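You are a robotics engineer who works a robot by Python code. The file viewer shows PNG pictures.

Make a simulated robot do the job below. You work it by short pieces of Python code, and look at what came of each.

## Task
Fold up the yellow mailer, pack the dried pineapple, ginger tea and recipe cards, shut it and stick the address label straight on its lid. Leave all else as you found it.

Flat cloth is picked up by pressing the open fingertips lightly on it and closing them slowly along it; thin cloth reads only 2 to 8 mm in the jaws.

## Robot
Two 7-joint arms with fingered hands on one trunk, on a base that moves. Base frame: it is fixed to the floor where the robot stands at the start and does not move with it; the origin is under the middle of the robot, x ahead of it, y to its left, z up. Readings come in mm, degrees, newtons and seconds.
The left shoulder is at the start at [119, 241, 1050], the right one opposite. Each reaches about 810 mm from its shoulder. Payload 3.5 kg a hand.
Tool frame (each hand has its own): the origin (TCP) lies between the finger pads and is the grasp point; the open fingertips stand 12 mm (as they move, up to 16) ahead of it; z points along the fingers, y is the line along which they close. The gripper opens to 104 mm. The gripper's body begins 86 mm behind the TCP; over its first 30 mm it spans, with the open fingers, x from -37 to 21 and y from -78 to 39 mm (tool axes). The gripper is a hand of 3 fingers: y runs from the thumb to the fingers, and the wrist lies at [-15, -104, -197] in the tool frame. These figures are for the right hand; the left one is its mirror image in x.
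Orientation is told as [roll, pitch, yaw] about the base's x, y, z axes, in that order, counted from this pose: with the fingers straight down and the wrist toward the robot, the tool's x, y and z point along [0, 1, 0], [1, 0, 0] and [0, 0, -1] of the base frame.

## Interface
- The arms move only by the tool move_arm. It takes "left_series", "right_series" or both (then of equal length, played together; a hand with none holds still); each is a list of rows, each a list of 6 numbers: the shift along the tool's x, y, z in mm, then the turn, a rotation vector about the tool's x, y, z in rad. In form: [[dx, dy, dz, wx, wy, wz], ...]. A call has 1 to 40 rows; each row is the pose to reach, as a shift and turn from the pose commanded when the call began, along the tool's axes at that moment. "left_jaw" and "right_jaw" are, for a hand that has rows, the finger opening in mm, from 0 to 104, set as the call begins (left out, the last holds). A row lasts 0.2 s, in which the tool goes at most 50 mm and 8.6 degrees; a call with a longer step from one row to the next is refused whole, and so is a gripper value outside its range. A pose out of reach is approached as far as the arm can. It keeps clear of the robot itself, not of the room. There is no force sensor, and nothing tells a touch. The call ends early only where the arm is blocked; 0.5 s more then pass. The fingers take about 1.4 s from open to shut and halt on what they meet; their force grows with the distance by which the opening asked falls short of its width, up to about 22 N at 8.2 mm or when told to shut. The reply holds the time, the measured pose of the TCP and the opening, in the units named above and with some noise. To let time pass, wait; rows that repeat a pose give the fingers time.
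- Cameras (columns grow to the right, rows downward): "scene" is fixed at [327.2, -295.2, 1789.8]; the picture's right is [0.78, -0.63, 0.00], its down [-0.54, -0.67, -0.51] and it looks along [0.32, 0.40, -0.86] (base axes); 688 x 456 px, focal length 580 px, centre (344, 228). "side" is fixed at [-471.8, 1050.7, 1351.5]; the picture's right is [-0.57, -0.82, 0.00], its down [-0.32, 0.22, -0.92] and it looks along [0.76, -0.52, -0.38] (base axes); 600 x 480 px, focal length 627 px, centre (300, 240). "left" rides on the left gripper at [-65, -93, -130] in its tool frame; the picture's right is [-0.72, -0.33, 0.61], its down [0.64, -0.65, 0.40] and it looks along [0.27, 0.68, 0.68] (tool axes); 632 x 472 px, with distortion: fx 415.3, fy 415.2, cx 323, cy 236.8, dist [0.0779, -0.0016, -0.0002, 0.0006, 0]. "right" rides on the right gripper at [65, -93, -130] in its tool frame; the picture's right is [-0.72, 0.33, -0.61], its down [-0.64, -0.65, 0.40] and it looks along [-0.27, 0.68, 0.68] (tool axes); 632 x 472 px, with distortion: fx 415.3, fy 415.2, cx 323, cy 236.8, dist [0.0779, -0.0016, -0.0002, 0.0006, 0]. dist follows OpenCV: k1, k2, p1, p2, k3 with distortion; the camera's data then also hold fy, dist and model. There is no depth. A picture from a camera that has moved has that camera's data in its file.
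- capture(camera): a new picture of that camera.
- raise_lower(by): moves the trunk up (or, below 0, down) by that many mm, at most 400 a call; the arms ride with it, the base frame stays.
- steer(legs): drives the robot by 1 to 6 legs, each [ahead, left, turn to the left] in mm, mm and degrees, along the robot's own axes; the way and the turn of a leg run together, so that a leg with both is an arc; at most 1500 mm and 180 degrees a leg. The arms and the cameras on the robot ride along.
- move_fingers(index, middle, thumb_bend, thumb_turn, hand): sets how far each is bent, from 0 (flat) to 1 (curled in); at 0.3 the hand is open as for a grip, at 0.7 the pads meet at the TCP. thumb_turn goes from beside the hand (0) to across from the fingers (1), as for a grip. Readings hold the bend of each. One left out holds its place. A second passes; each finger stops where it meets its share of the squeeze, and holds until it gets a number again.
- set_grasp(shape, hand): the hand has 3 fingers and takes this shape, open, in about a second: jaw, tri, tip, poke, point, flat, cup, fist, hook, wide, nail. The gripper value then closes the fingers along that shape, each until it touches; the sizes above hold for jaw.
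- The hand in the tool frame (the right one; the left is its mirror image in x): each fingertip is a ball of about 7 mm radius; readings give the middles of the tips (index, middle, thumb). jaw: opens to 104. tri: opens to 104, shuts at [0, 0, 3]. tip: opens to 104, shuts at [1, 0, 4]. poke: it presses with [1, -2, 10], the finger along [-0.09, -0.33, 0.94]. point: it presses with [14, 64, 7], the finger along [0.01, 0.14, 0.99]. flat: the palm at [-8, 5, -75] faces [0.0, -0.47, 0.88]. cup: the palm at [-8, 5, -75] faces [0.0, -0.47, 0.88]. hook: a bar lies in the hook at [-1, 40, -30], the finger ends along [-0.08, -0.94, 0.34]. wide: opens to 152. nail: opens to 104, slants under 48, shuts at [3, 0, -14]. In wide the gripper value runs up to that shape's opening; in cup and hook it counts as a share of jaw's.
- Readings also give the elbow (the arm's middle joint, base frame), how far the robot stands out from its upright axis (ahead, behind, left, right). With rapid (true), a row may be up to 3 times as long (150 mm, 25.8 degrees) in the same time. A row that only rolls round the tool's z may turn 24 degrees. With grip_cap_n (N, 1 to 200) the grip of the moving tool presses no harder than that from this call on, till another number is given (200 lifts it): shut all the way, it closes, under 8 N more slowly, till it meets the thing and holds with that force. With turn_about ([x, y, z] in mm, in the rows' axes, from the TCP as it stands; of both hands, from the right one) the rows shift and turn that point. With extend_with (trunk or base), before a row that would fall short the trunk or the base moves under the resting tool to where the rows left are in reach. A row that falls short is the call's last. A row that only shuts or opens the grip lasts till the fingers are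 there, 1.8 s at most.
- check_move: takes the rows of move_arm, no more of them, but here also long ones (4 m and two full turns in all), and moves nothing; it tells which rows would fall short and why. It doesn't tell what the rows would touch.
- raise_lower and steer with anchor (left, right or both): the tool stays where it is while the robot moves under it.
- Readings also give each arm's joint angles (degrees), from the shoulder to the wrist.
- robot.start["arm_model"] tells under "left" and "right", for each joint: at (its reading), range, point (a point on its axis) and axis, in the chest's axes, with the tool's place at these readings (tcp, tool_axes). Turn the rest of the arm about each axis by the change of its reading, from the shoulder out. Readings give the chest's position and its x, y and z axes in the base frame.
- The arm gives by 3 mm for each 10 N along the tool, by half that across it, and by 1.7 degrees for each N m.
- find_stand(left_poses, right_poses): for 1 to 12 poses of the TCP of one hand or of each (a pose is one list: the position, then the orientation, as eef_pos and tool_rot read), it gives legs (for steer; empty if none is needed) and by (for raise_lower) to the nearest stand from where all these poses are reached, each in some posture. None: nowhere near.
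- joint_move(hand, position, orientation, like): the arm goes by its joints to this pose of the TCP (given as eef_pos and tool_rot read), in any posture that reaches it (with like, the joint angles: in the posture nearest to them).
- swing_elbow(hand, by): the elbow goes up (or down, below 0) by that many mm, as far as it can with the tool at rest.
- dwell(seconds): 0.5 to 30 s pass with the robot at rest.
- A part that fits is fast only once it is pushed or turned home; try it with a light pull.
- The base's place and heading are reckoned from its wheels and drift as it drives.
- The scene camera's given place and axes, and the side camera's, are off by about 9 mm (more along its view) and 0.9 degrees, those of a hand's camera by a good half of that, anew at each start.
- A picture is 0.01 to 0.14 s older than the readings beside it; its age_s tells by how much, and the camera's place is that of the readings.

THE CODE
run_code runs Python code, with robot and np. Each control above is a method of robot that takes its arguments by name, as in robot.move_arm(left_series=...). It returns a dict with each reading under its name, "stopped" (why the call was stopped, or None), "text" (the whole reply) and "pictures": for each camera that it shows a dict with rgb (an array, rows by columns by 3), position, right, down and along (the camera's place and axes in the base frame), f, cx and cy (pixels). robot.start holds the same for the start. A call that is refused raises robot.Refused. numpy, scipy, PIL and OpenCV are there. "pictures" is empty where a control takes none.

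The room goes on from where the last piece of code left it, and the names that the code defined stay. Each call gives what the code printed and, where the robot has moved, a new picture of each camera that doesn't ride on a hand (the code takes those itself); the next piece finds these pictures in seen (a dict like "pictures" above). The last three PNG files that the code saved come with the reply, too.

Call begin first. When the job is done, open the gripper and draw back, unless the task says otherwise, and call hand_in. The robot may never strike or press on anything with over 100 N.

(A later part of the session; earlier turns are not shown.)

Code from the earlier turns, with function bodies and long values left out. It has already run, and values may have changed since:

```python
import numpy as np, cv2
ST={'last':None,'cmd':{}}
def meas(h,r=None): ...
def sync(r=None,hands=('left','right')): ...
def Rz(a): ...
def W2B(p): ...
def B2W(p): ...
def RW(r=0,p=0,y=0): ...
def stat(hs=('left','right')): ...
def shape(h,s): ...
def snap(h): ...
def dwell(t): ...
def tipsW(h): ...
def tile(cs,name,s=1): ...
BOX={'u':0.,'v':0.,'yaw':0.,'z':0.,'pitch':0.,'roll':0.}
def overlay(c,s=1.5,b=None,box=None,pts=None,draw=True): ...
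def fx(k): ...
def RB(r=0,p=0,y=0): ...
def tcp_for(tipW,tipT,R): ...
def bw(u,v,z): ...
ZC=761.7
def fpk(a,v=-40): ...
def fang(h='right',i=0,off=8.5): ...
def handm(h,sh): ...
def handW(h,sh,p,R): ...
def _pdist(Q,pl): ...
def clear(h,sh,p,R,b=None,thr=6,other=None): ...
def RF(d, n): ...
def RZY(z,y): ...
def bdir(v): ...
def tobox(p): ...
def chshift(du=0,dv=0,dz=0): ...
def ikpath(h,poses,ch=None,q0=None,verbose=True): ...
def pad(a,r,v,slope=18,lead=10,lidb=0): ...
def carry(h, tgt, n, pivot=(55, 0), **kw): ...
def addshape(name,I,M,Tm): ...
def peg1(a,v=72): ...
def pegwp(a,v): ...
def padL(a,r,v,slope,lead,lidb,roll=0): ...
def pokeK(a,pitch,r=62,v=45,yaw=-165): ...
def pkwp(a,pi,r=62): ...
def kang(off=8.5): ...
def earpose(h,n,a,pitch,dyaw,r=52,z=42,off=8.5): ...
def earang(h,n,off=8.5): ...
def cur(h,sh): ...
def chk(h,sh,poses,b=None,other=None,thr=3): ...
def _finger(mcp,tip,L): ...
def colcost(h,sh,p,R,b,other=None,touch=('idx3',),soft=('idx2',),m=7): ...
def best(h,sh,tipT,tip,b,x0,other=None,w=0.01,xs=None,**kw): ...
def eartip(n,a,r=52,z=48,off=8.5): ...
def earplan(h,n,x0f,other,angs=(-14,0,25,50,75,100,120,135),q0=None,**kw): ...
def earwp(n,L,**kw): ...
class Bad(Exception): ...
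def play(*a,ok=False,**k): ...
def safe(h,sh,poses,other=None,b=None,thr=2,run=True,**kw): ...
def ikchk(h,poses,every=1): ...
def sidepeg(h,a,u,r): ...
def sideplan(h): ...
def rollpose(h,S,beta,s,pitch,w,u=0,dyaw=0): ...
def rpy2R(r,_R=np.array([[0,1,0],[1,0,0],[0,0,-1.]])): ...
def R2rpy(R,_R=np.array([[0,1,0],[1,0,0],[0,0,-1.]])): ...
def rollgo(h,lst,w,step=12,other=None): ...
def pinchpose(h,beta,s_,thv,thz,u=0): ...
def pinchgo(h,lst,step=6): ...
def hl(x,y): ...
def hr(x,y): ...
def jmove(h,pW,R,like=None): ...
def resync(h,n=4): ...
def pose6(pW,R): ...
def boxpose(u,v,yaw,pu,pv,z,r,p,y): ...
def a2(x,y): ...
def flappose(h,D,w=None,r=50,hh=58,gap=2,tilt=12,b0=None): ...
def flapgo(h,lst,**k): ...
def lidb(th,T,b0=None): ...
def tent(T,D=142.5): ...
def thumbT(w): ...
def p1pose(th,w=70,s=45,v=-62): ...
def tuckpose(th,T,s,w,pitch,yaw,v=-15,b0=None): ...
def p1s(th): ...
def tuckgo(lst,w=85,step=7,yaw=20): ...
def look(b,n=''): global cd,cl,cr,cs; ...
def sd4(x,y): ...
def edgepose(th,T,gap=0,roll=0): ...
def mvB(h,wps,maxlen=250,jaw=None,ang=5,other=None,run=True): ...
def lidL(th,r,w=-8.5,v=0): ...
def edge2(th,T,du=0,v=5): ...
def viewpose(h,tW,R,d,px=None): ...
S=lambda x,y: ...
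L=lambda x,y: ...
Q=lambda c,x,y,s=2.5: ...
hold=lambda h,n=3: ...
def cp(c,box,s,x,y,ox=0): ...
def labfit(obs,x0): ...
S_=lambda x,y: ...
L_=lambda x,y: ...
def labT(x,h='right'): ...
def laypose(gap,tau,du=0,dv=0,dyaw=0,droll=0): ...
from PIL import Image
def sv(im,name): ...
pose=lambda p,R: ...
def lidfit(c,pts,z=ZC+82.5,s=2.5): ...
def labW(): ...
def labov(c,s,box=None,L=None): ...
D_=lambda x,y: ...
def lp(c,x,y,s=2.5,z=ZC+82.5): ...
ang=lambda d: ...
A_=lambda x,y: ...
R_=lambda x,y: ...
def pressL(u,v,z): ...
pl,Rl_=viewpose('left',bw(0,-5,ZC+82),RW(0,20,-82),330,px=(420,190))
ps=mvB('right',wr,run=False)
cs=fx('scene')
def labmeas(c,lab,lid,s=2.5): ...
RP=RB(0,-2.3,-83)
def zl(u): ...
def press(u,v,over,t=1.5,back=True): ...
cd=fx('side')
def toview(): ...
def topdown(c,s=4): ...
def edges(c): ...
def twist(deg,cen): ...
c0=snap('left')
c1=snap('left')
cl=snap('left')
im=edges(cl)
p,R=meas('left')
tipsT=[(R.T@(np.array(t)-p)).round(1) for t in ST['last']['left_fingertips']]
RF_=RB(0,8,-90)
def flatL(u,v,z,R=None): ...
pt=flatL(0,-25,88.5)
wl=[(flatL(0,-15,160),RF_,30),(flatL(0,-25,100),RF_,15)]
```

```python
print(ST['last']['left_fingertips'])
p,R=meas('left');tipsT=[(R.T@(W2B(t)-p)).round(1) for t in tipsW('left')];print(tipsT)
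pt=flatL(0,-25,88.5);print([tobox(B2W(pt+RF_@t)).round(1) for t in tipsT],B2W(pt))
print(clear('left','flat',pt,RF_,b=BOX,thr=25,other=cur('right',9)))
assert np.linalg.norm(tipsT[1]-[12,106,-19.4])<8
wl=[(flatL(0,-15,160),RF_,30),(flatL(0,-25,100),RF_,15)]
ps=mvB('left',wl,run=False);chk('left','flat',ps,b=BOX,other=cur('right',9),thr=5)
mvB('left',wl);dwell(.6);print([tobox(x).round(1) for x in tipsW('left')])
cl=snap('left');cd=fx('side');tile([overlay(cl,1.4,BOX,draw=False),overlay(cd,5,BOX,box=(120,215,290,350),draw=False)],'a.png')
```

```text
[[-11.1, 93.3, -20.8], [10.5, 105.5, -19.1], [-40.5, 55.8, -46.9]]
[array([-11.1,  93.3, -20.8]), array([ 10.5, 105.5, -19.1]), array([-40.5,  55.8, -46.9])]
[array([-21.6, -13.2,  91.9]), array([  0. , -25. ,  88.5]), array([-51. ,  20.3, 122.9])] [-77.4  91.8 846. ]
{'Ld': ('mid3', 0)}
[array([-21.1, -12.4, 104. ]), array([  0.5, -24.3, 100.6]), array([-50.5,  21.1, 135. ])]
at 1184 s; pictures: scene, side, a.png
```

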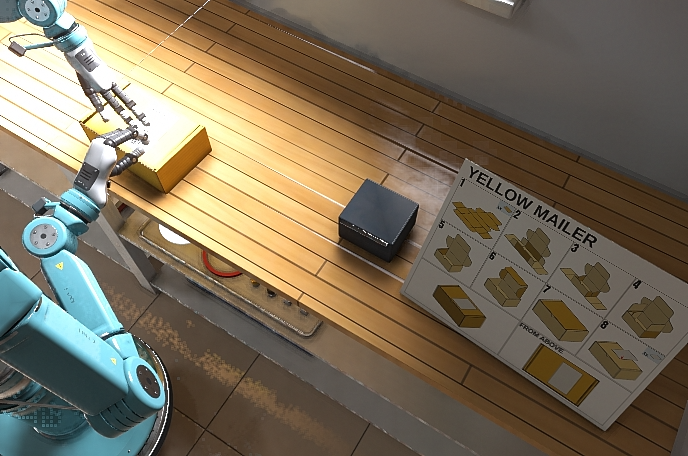

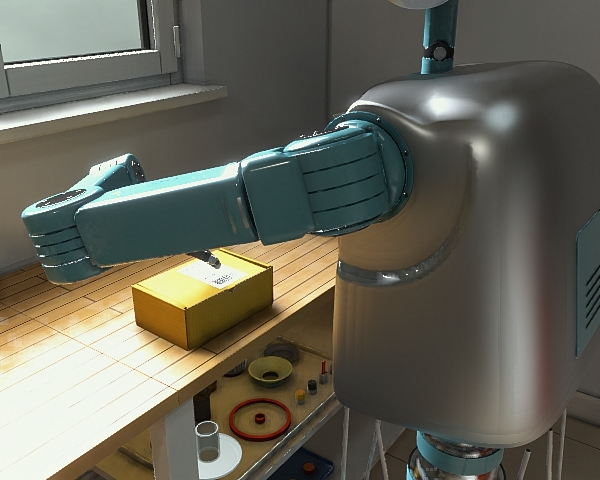

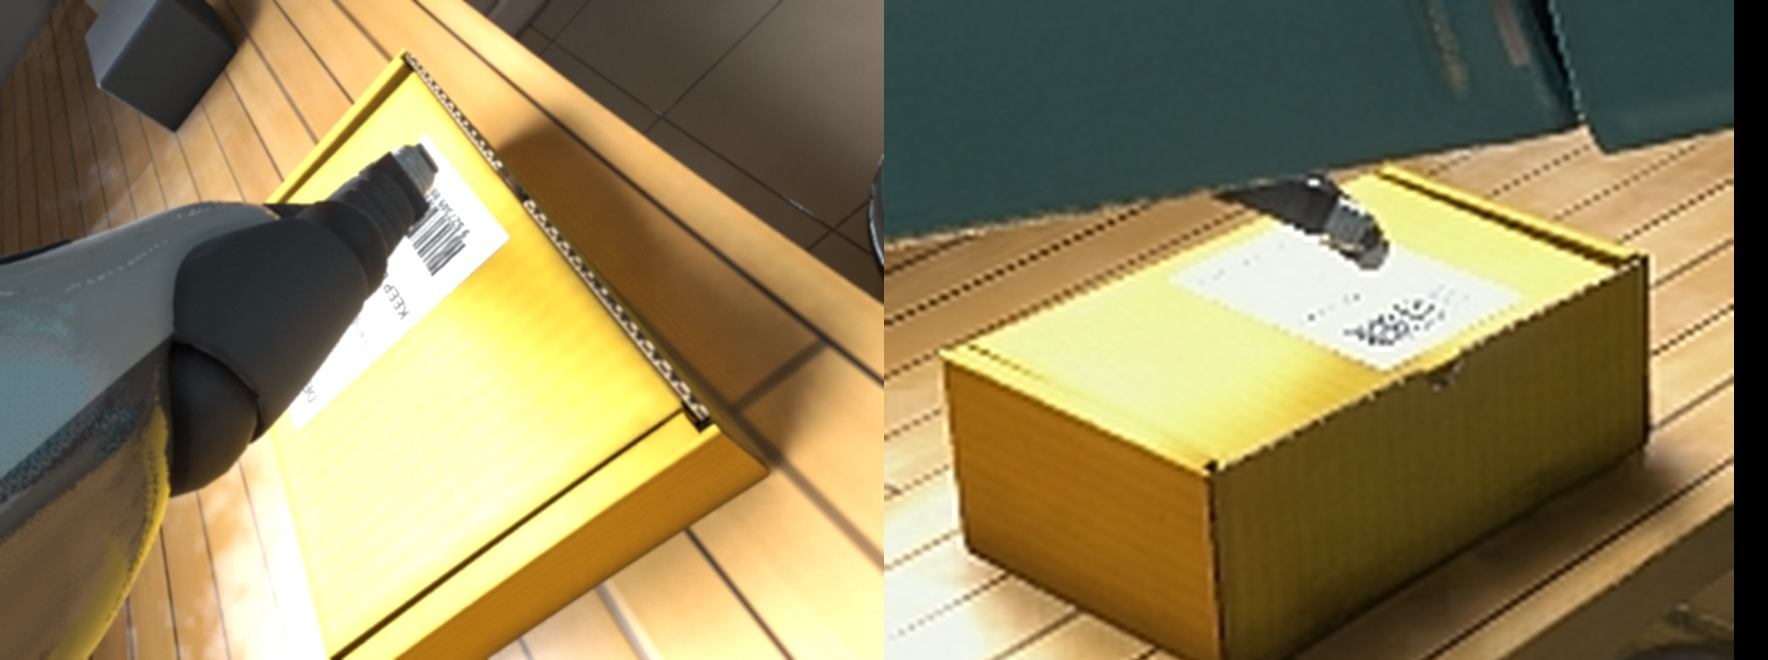

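```python
mvB('left',[(flatL(0,-25,90),RF_,4),(flatL(0,-25,85.5),RF_,1.5)],maxlen=20);dwell(.6)
print([tobox(x).round(1) for x in tipsW('left')],ST['last']['left_fingertips']);stat(['left'])
mvB('left',[(flatL(7,-25,85.5),RF_,1)],maxlen=10);dwell(.6)
print([tobox(x).round(1) for x in tipsW('left')],ST['last']['left_fingertips']);stat(['left'])
def toview2():
    p,R=ST['cmd']['left'];mvB('left',[(p+[0,0,10],R,3),(p+[0,0,70],R,20),(pl,Rl_,30)],maxlen=300);dwell(.7)
toview2();cl=snap('left');sv(topdown(cl)[0],'a.png')
try: edges(cl)
except Exception as e: print(e)
```

```text
[array([-21. , -15.1,  90.1]), array([  0.9, -27.6,  85.9]), array([-51.4,  19.3, 119.9])] [[-10.1, 93.9, -21.9], [11.8, 106.9, -19.4], [-40.5, 55.8, -46.9]]
left W [-77.8  90.6 842.7] rpy [  0.1   7.7 -92.4] err [-0.4 -1.2 -0.3] w 0.2 tips [-91.9  -4.9 851.8] [-70.5 -18.4 847.6] [-120.9   30.8  881.6] q [ 80.  30. -83.  83.  94. -64. -45.] elb [-248.  374. 1082.]
[array([-15.8, -14.1,  90.9]), array([  6.4, -24.8,  86.6]), array([-45.2,  20.9, 120.4])] [[-11.1, 94.3, -22.1], [11.1, 105.5, -19.2], [-40.5, 55.8, -46.9]]
left W [-71.4  91.7 843. ] rpy [  0.1   7.5 -92.5] err [-1.   0.2  0. ] w 0.2 tips [-86.7  -4.1 852.6] [-65.  -15.8 848.3] [-114.6   32.1  882.1] q [ 80.  29. -82.  81.  95. -64. -46.] elb [-246.  371. 1079.]
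{'labL': (np.float64(1.86), np.float64(18.6)), 'labR': (np.float64(1.8), np.float64(-58.6)), 'labFar': (np.float64(2.21), np.float64(58.0)), 'labNear': (np.float64(2.08), np.float64(-56.8)), 'slitL': (np.float64(0.01), np.float64(101.5)), 'slitR': (np.float64(0.22), np.float64(-102.4))}
at 1192 s; pictures: scene, side, a.png
```

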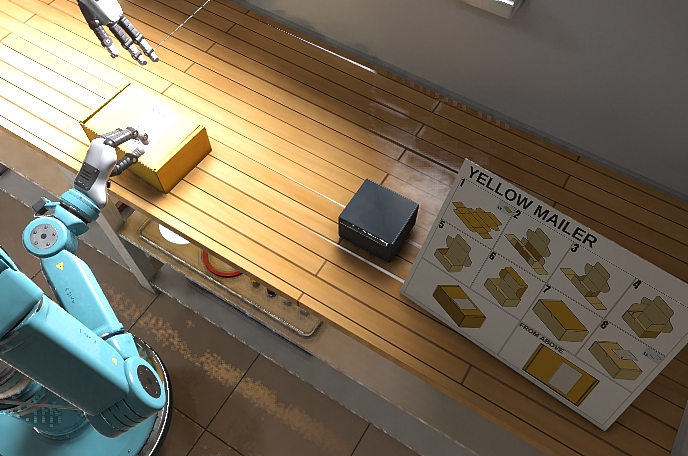

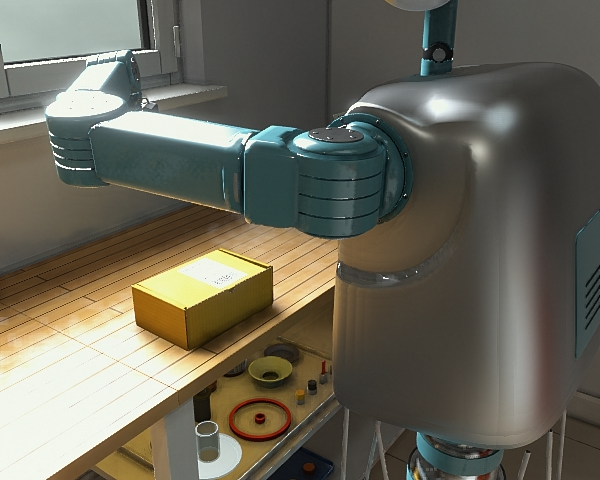

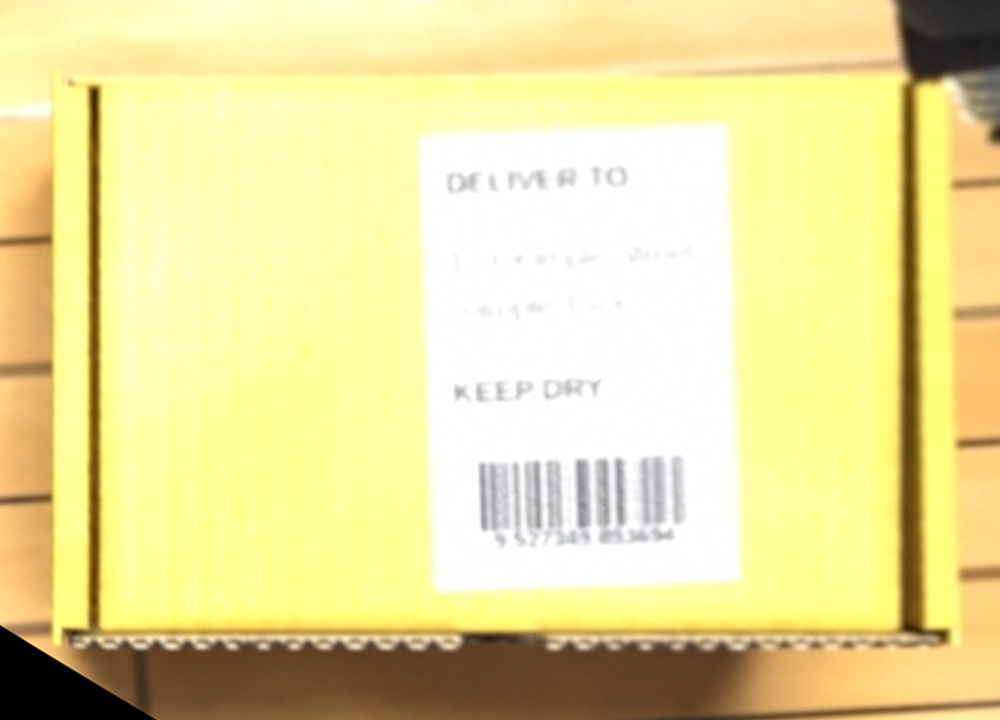

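```python
mvB('left',[(flatL(0,-15,150),RF_,30),(flatL(0,-25,92),RF_,15),(flatL(0,-25,82),RF_,1.5)],maxlen=300);dwell(.6)
print([tobox(x).round(1) for x in tipsW('left')],ST['last']['left_fingertips']);stat(['left'])
mvB('left',[(flatL(8,-25,82),RF_,1)],maxlen=10);dwell(.6)
print([tobox(x).round(1) for x in tipsW('left')],ST['last']['left_fingertips']);stat(['left'])
toview2();cl=snap('left');sv(topdown(cl)[0],'a.png')
try: edges(cl)
except Exception as e: print(e)
```

```text
[array([-20.4, -17.9,  91.9]), array([  2.3, -27.4,  87.5]), array([-49.6,  19.2, 118.7])] [[-11.5, 96.2, -25.2], [11.2, 106.3, -22.0], [-40.5, 55.8, -46.9]]
left W [-76.1  90.4 841.4] rpy [  0.1   7.6 -92.2] err [ 1.2 -1.4  1.9] w 0.2 tips [-91.4  -7.7 853.6] [-69.1 -18.2 849.2] [-119.    30.5  880.4] q [ 80.  30. -83.  83.  94. -64. -45.] elb [-249.  373. 1079.]
[array([-16.9, -17. ,  91. ]), array([  5.3, -27.5,  86.5]), array([-45.8,  20.5, 117.6])] [[-11.5, 96.2, -25.2], [10.8, 107.1, -21.9], [-40.5, 55.8, -46.9]]
left W [-71.7  91.  840. ] rpy [  0.2   7.3 -92.7] err [-2.4 -0.5  0.5] w 0.2 tips [-87.9  -7.  852.7] [-66.1 -18.4 848.2] [-115.2   31.7  879.3] q [ 80.  29. -82.  81.  95. -64. -47.] elb [-246.  367. 1078.]
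{'labL': (np.float64(1.8), np.float64(18.8)), 'labR': (np.float64(1.82), np.float64(-58.1)), 'labFar': (np.float64(2.24), np.float64(58.5)), 'labNear': (np.float64(2.12), np.float64(-55.9)), 'slitL': (np.float64(0.03), np.float64(101.6)), 'slitR': (np.float64(0.23), np.float64(-101.7))}
at 1202 s; pictures: scene, side, a.png
```

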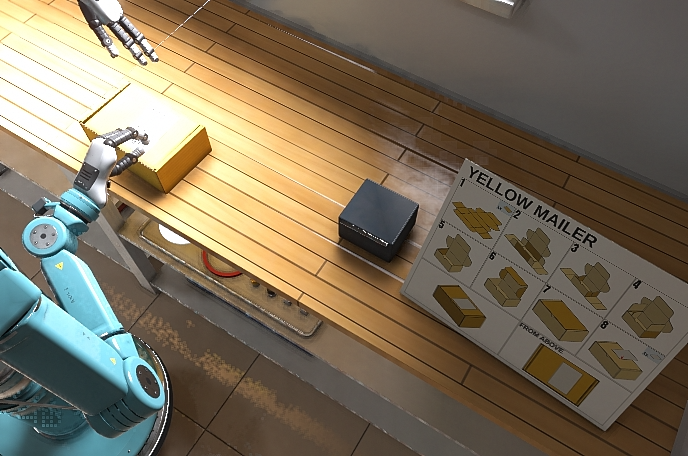

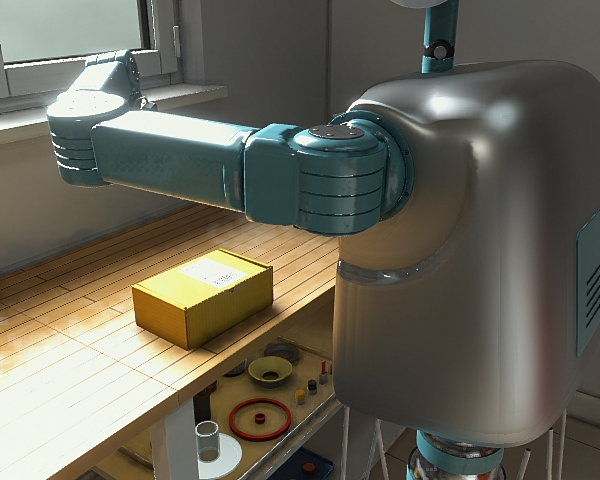

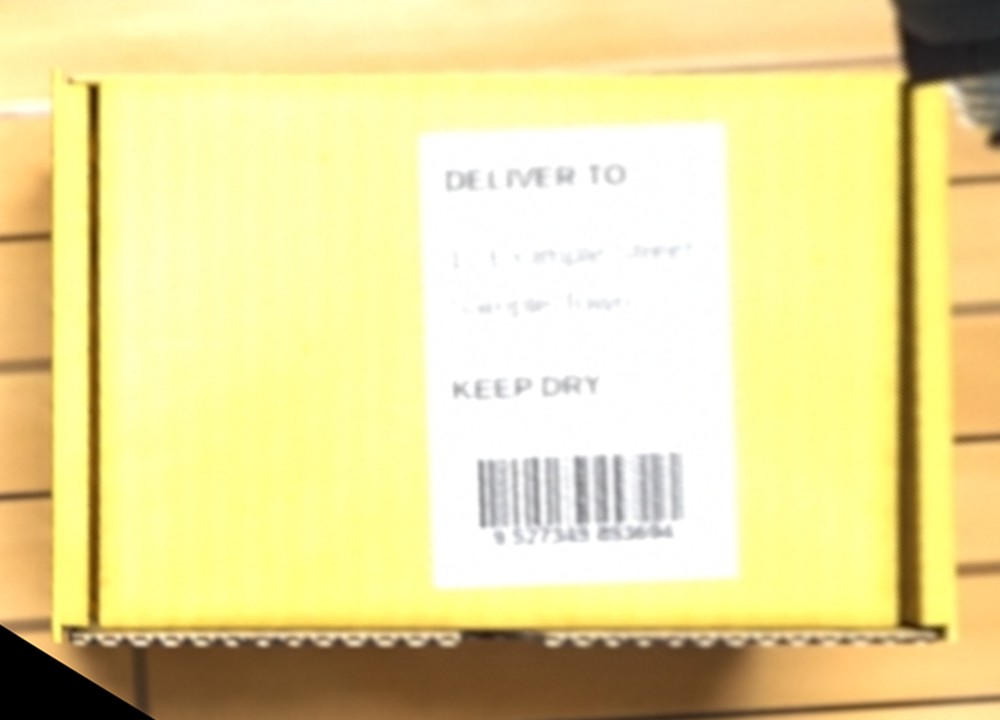

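```python
mvB('left',[(flatL(0,-20,150),RF_,30),(flatL(0,-32,92),RF_,15),(flatL(0,-32,81),RF_,1.5)],maxlen=300);dwell(.6)
print([tobox(x).round(1) for x in tipsW('left')],ST['last']['left_fingertips']);stat(['left'])
d0=fx('side');c0=snap('left')
mvB('left',[(flatL(0,-14,81),RF_,1.5)],maxlen=20);dwell(.6)
print([tobox(x).round(1) for x in tipsW('left')],ST['last']['left_fingertips']);stat(['left'])
d1=fx('side');c1=snap('left')
tile([overlay(c0,1.4,BOX,draw=False),overlay(c1,1.4,BOX,draw=False)],'b.png')
toview2();cl=snap('left');sv(topdown(cl)[0],'a.png')
try: edges(cl)
except Exception as e: print(e)
```

```text
[array([-22.7, -24.2,  91.8]), array([ -1.1, -34.5,  86.4]), array([-51.8,  13.2, 118.4])] [[-11.5, 96.2, -25.2], [10.1, 107.1, -21.1], [-40.5, 55.8, -46.9]]
left W [-78.6  84.1 840.4] rpy [ -0.1   7.1 -92.3] err [-1.  -0.7  1.9] w 0.2 tips [-94.  -13.9 853.5] [-72.9 -25.1 848.1] [-121.5   24.6  880.1] q [ 79.  29. -82.  83.  94. -63. -45.] elb [-249.  368. 1077.]
[array([-23.9,  -7.9,  92.8]), array([ -1.1, -16.2,  85.8]), array([-52.8,  29.7, 119. ])] [[-11.5, 96.2, -25.2], [11.3, 105.2, -19.2], [-40.5, 55.8, -46.9]]
left W [-78.6 100.2 840.7] rpy [  0.1   6.7 -92.5] err [-1.8 -2.5  2.2] w 0.2 tips [-94.5   2.4 854.5] [-72.   -6.9 847.5] [-121.8   41.2  880.7] q [ 79.  31. -82.  83.  95. -64. -47.] elb [-252.  381. 1079.]
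{'labL': (np.float64(2.03), np.float64(17.4)), 'labR': (np.float64(1.96), np.float64(-60.1)), 'labFar': (np.float64(2.37), np.float64(58.3)), 'labNear': (np.float64(2.18), np.float64(-56.8)), 'slitL': (np.float64(0.13), np.float64(100.2)), 'slitR': (np.float64(0.35), np.float64(-103.8))}
at 1213 s; pictures: scene, side, b.png, a.png
```

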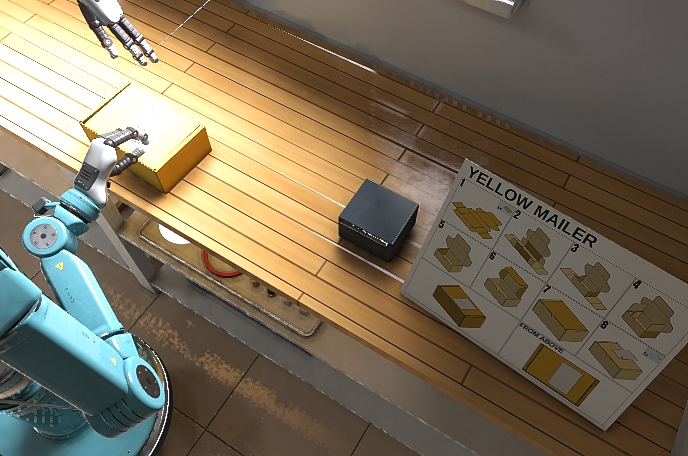

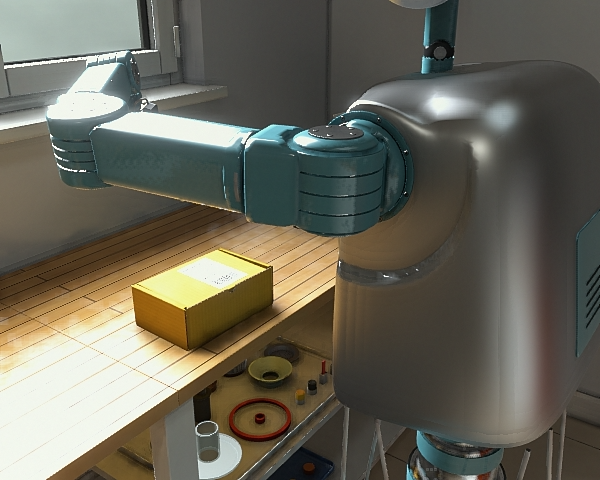

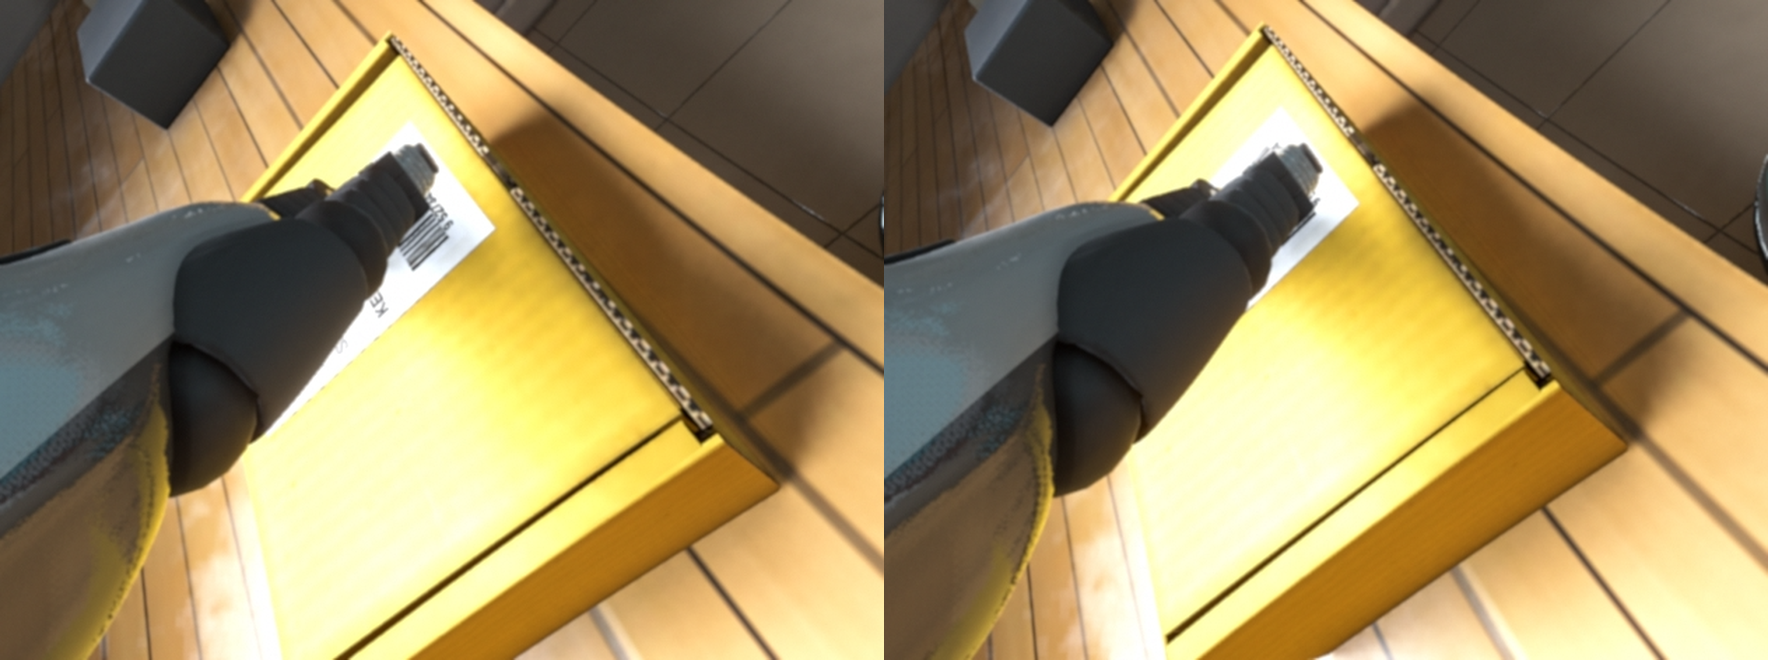

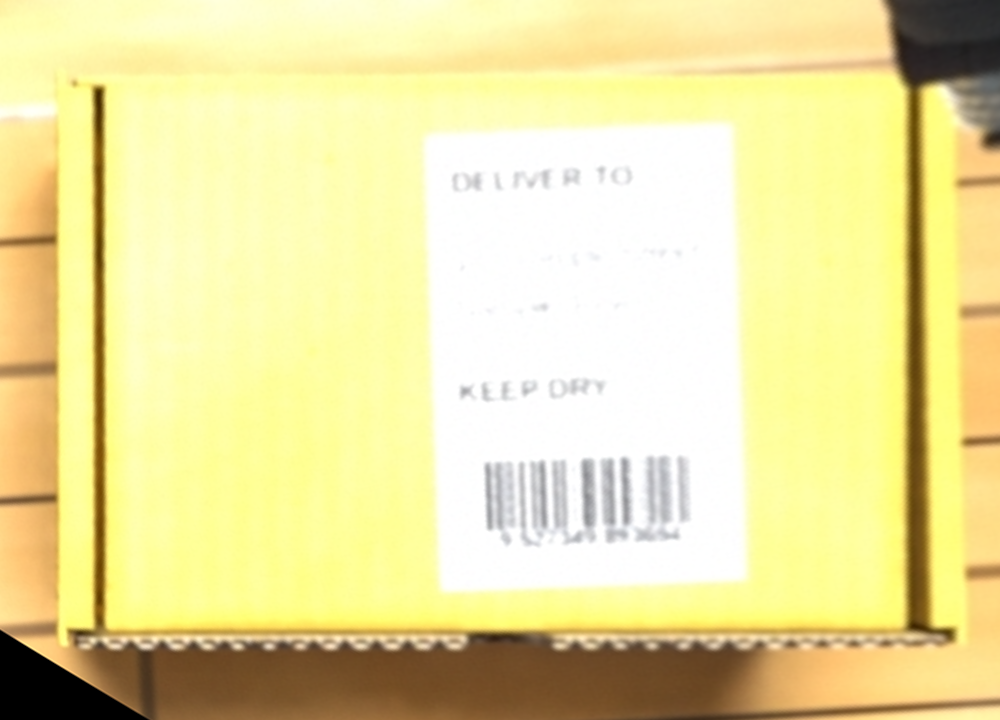

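```python
shape('left','jaw');dwell(2)
play(left=hold('left',3),lj=40);dwell(1)
print(ST['last']['left_fingertips'])
mvB('left',[(pressL(36,0,150),RP,30)],jaw=40)
for u_ in (36,15,-26,-46): press(u_,-21.5,3.5,t=1.5)
toview();cl=snap('left');sv(edges(cl),'a.png');cd=fx('side');sv(overlay(cd,8,BOX,box=(125,235,285,355),draw=False),'b.png')
```

```text
[[-5.8, 28.1, 4.2], [10.1, 27.2, 3.9], [0.7, -28.7, 2.9]]
aim z 87.5 [array([ 35.3, -49.5,  91.2]), array([ 51. , -46.7,  91.5]), array([34.8,  7.6, 90.5])] [0.55, 0.55, 0.54, 1.0]
left W [-33.6 -13.1 856.1] rpy [ -0.   -2.  -85.4] err [-1.4  0.8  3.9] w 40.0 tips [-37.1 -41.7 852.9] [-21.3 -39.5 853.2] [-35.2  15.5 852.2] q [ 79.  14. -78.  65.  96. -57. -44.] elb [-225.  296. 1074.]
aim z 86.9 [array([ 16.5, -51.2,  90.7]), array([ 32.2, -48.4,  91. ]), array([16.8,  5.8, 89.4])] [0.55, 0.55, 0.54, 1.0]
left W [-52.4 -14.  855.6] rpy [  0.   -2.1 -85.5] err [ 0.8 -1.   4. ] w 40.1 tips [-55.9 -42.6 852.4] [-40.1 -40.4 852.7] [-53.3  14.4 851.1] q [ 79.  17. -80.  73.  94. -55. -39.] elb [-230.  311. 1069.]
aim z 85.8 [array([-26. , -50.1,  88.5]), array([-10.3, -47.2,  88.7]), array([-25.8,   6.9,  87.1])] [0.55, 0.55, 0.54, 1.0]
left W [-94.8 -11.  853.3] rpy [ -0.2  -2.1 -85.4] err [-0.6  0.2  2.7] w 39.9 tips [-98.3 -39.7 850.2] [-82.6 -37.5 850.4] [-95.8  17.3 848.8] q [ 78.  22. -83.  86.  89. -52. -29.] elb [-239.  340. 1068.]
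aim z 85.3 [array([-45.6, -50.3,  89.5]), array([-29.9, -47.4,  89.7]), array([-46.7,   6. ,  87.4])] [0.55, 0.55, 0.57, 1.0]
left W [-114.4  -10.4  854.3] rpy [ -0.1  -2.2 -85.4] err [-0.3 -0.   4.3] w 37.4 tips [-117.9  -39.   851.2] [-102.2  -36.9  851.4] [-116.7   17.2  849.1] q [ 78.  25. -84.  92.  86. -51. -24.] elb [-242.  345. 1068.]
{'labL': (np.float64(1.91), np.float64(17.9)), 'labR': (np.float64(1.91), np.float64(-59.8)), 'labFar': (np.float64(2.06), np.float64(58.6)), 'labNear': (np.float64(2.06), np.float64(-56.7)), 'slitL': (np.float64(0.02), np.float64(100.7)), 'slitR': (np.float64(0.24), np.float64(-103.3))}
at 1241 s; pictures: scene, side, a.png, b.png
```

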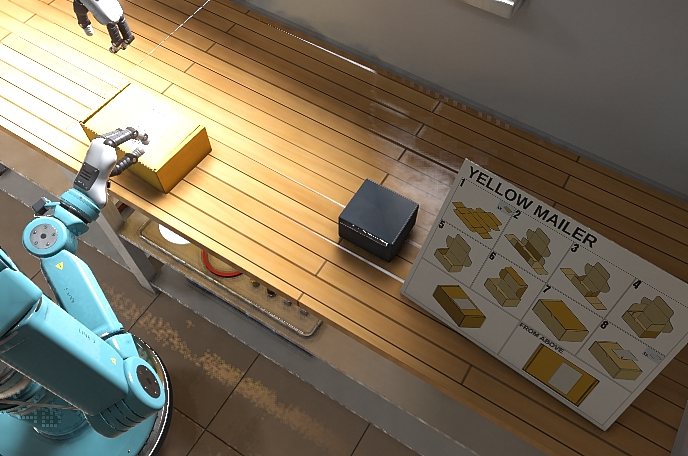

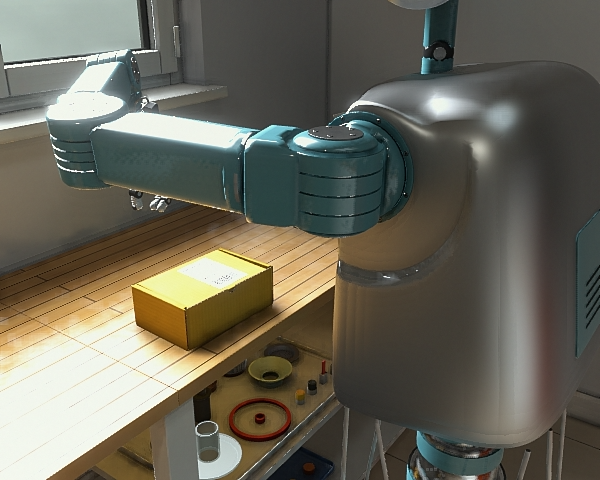

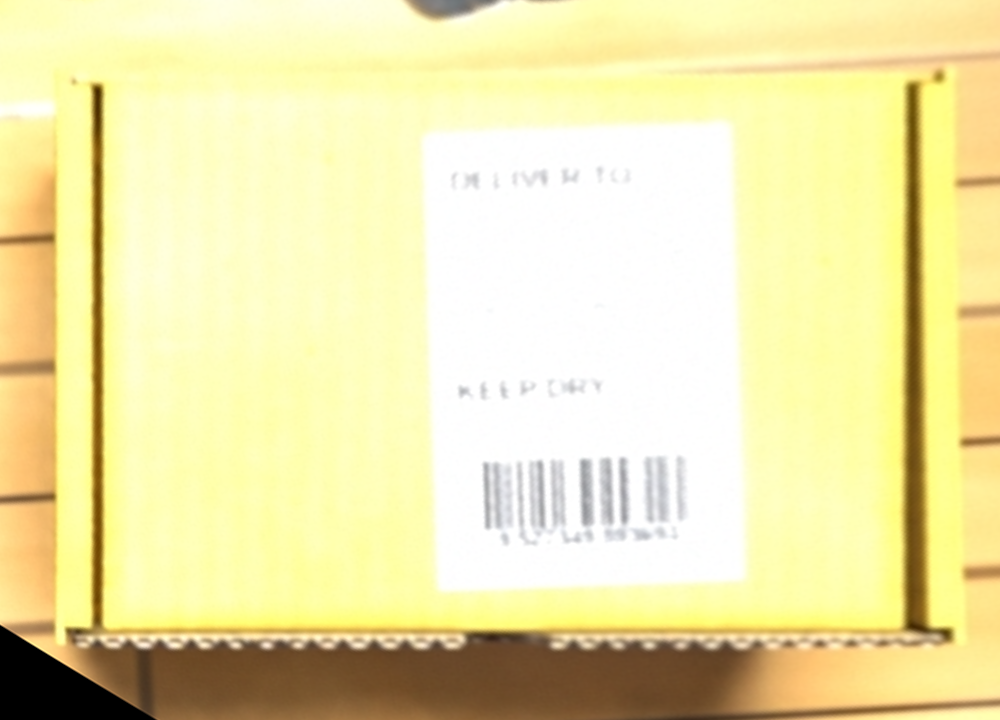

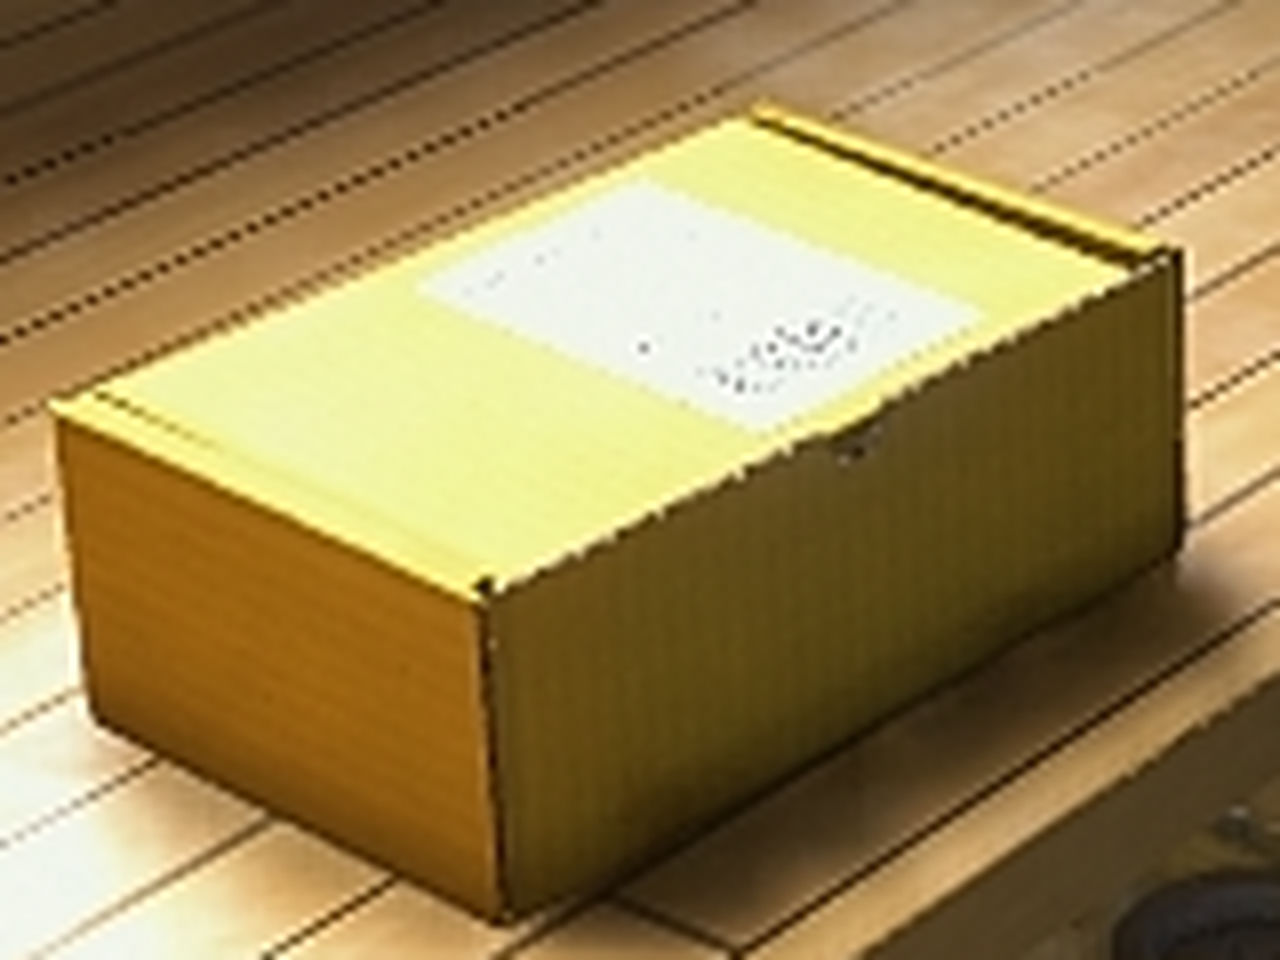

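```python
wr=[(W2B([-170,-300,1010]),RW(0,-50,0),30)]
ps=mvB('right',wr,run=False);chk('right',90,ps,b=BOX,other=cur('left',40),thr=20)
mvB('right',wr,jaw=90)
wl=[(W2B([-170,270,1010]),RW(0,0,-50),35)]
ps=mvB('left',wl,maxlen=300,run=False);chk('left',90,ps,b=BOX,other=cur('right',90),thr=20)
mvB('left',wl,maxlen=300,jaw=90)
dwell(10);stat()
cs=fx('scene');cd=fx('side')
s0=robot.start['pictures']
im=Image.new('RGB',(1376,936))
im.paste(Image.fromarray(s0['scene']['rgb']),(0,0));im.paste(Image.fromarray(cs['rgb']),(688,0))
im.paste(Image.fromarray(s0['side']['rgb']),(0,456));im.paste(Image.fromarray(cd['rgb']),(688,456));im.save('a.png')
tile([overlay(cd,5,BOX,box=(120,225,290,360),draw=False),overlay(cs,5,BOX,box=(60,70,230,205),draw=False)],'b.png')
```

```text
right hand would fall short: row 2, 3, 4, 5, 6, 7 (row 2: joint 4 at its end (1 is at the shoulder); short by 19.0 mm and 1.0 degrees; the last pose is in reach with the trunk moved by 100.0 mm; with extend_with the robot looks for a place from which the rows are in reach)
right fingertips at the last pose, as now bent (base frame): [[512.0, 275.0, 1017.0], [516.0, 259.0, 1016.0], [498.0, 264.0, 998.0]]
Traceback (most recent call last):
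  File "code223", line 2, in <module>
    ps=mvB('right',wr,run=False);chk('right',90,ps,b=BOX,other=cur('left',40),thr=20)
  File "code172", line 10, in mvB
    if ikchk(h,ps)>3: raise Bad('ik')
                      ^^^^^^^^^^^^^^^
Bad: ik
at 1241 s; pictures: scene, side
```

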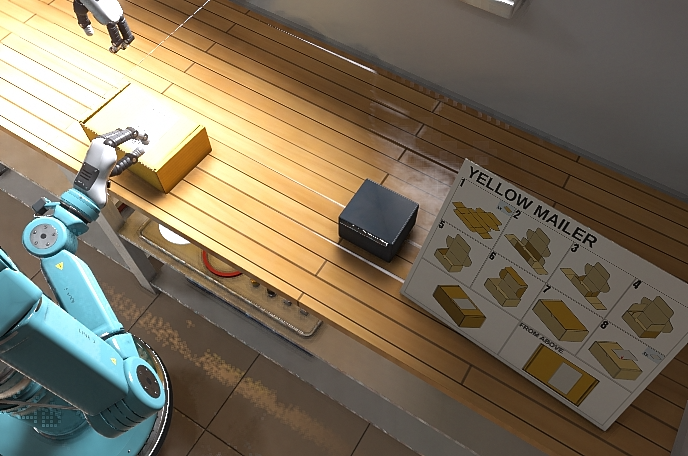

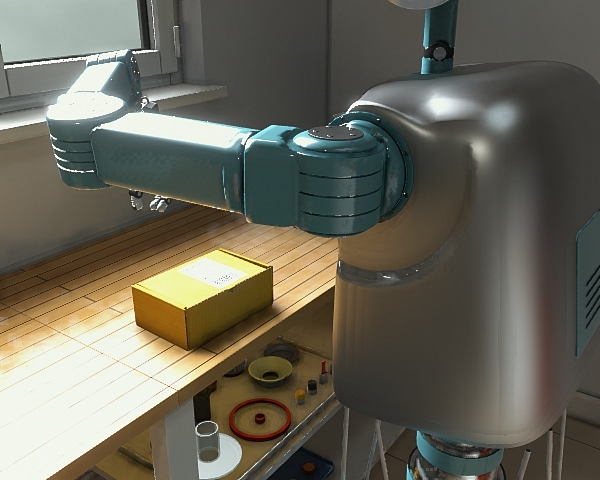

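```python
r=robot.raise_lower(by=100);print(r['stopped']);sync(r);stat()
wr=[(W2B([-140,-300,1060]),RW(0,-62,0),30)]
ps=mvB('right',wr,run=False);chk('right',90,ps,b=BOX,other=cur('left',40),thr=20)
mvB('right',wr,jaw=90)
wl=[(W2B([-150,270,1080]),RW(0,0,-50),35)]
ps=mvB('left',wl,maxlen=300,run=False);chk('left',90,ps,b=BOX,other=cur('right',90),thr=20)
mvB('left',wl,maxlen=300,jaw=90)
dwell(10);stat()
cs=fx('scene');cd=fx('side')
s0=robot.start['pictures']
im=Image.new('RGB',(1376,936))
im.paste(Image.fromarray(s0['scene']['rgb']),(0,0));im.paste(Image.fromarray(cs['rgb']),(688,0))
im.paste(Image.fromarray(s0['side']['rgb']),(0,456));im.paste(Image.fromarray(cd['rgb']),(688,456));im.save('a.png')
tile([overlay(cd,5,BOX,box=(120,225,290,360),draw=False),overlay(cs,5,BOX,box=(60,70,230,205),draw=False)],'b.png')
```

```text
None
left W [ -25.1   87.  1096.9] rpy [  0.2  20.1 -81.8] err [0. 0. 0.] w 40.0 tips [ -27.3   61.5 1083.3] [ -11.6   64.4 1083.9] [ -28.5  113.  1104. ] q [ 84.   8. -53.  56.  71. -99. -40.] elb [-237.  265. 1226.]
right W [-164.8 -120.  1058.7] rpy [ -0.1 -62.    0.3] err [0. 0. 0.] w 10.0 tips [-155.8 -113.8 1067.3] [-157.2 -130.7 1065.9] [-168.7 -120.  1045.6] q [-15.  12. -31. 135. -72. -34.  63.] elb [-614. -280.  981.]
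left W [-150.4  271.3 1079.7] rpy [ -0.3   0.  -50.2] err [-0.4  1.3 -0.3] w 89.9 tips [-121.5  226.6 1075.4] [-108.7  238.6 1076. ] [-184.3  313.2 1076.6] q [ 46.  62. -28. 118.  84. -77.  -9.] elb [-417.  509. 1170.]
right W [-139.8 -300.4 1062. ] rpy [  0.1 -62.1  -0.1] err [ 0.2 -0.4  2. ] w 90.9 tips [-112.2 -294.8 1106.2] [-111.7 -311.7 1107.3] [-162.4 -300.2 1013.5] q [-23.  32.   3. 133. -53. -19.  80.] elb [-629. -395. 1030.]
at 1257 s; pictures: scene, side, a.png, b.png
```

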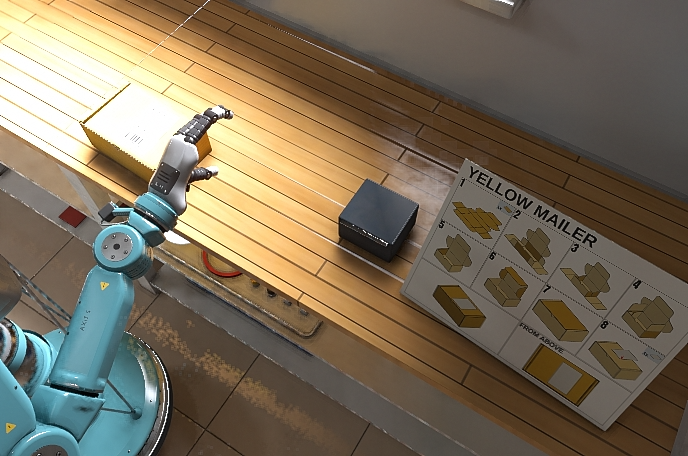

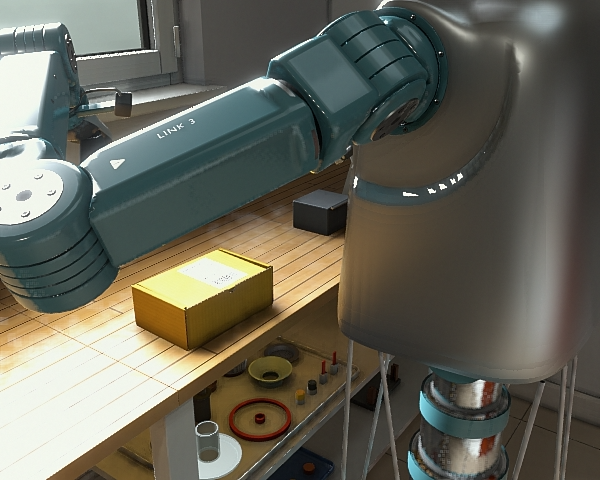

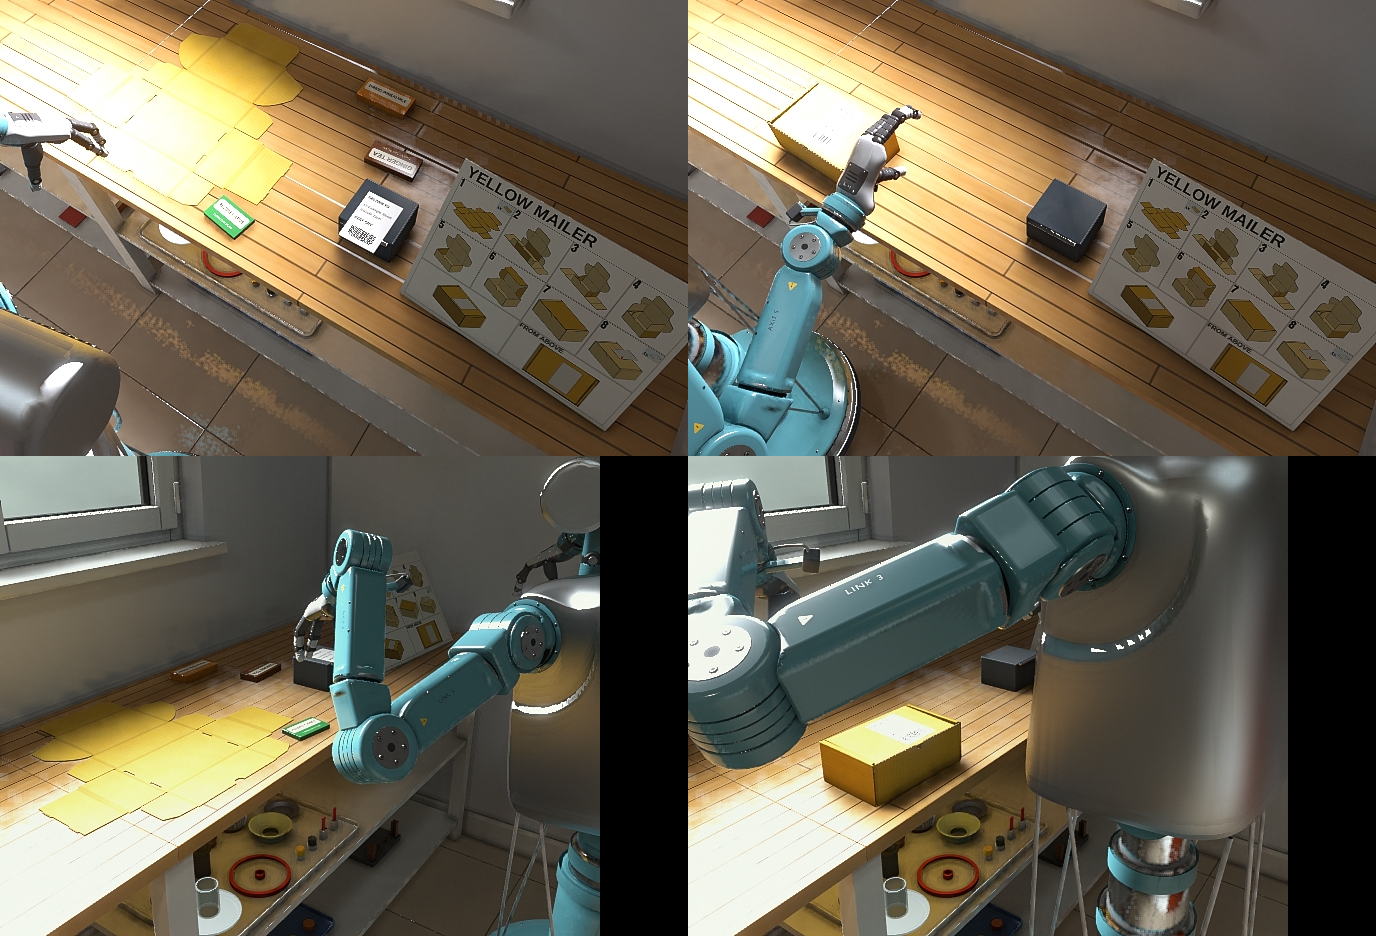

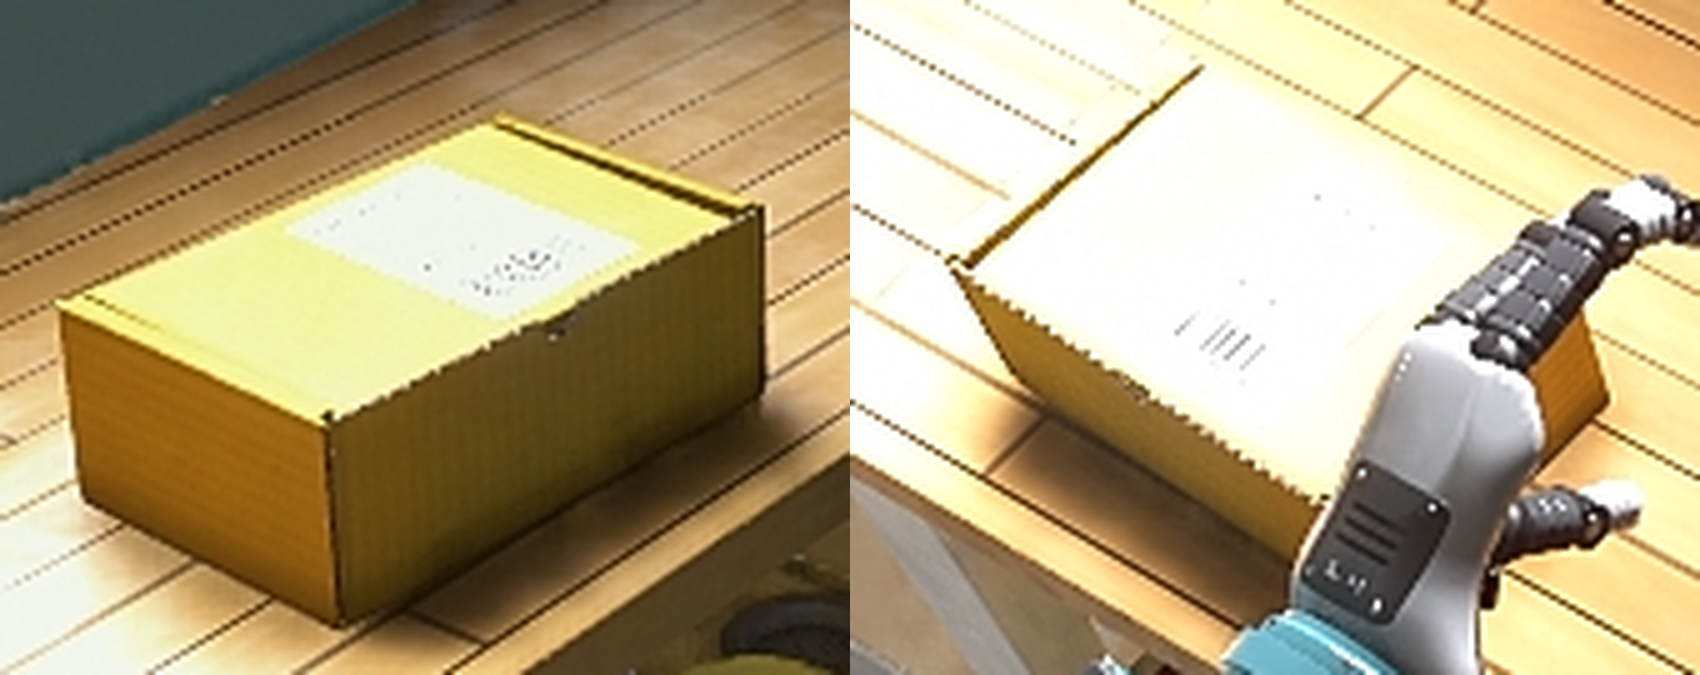

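Request:
hand_in()

```text
Handed in.
```

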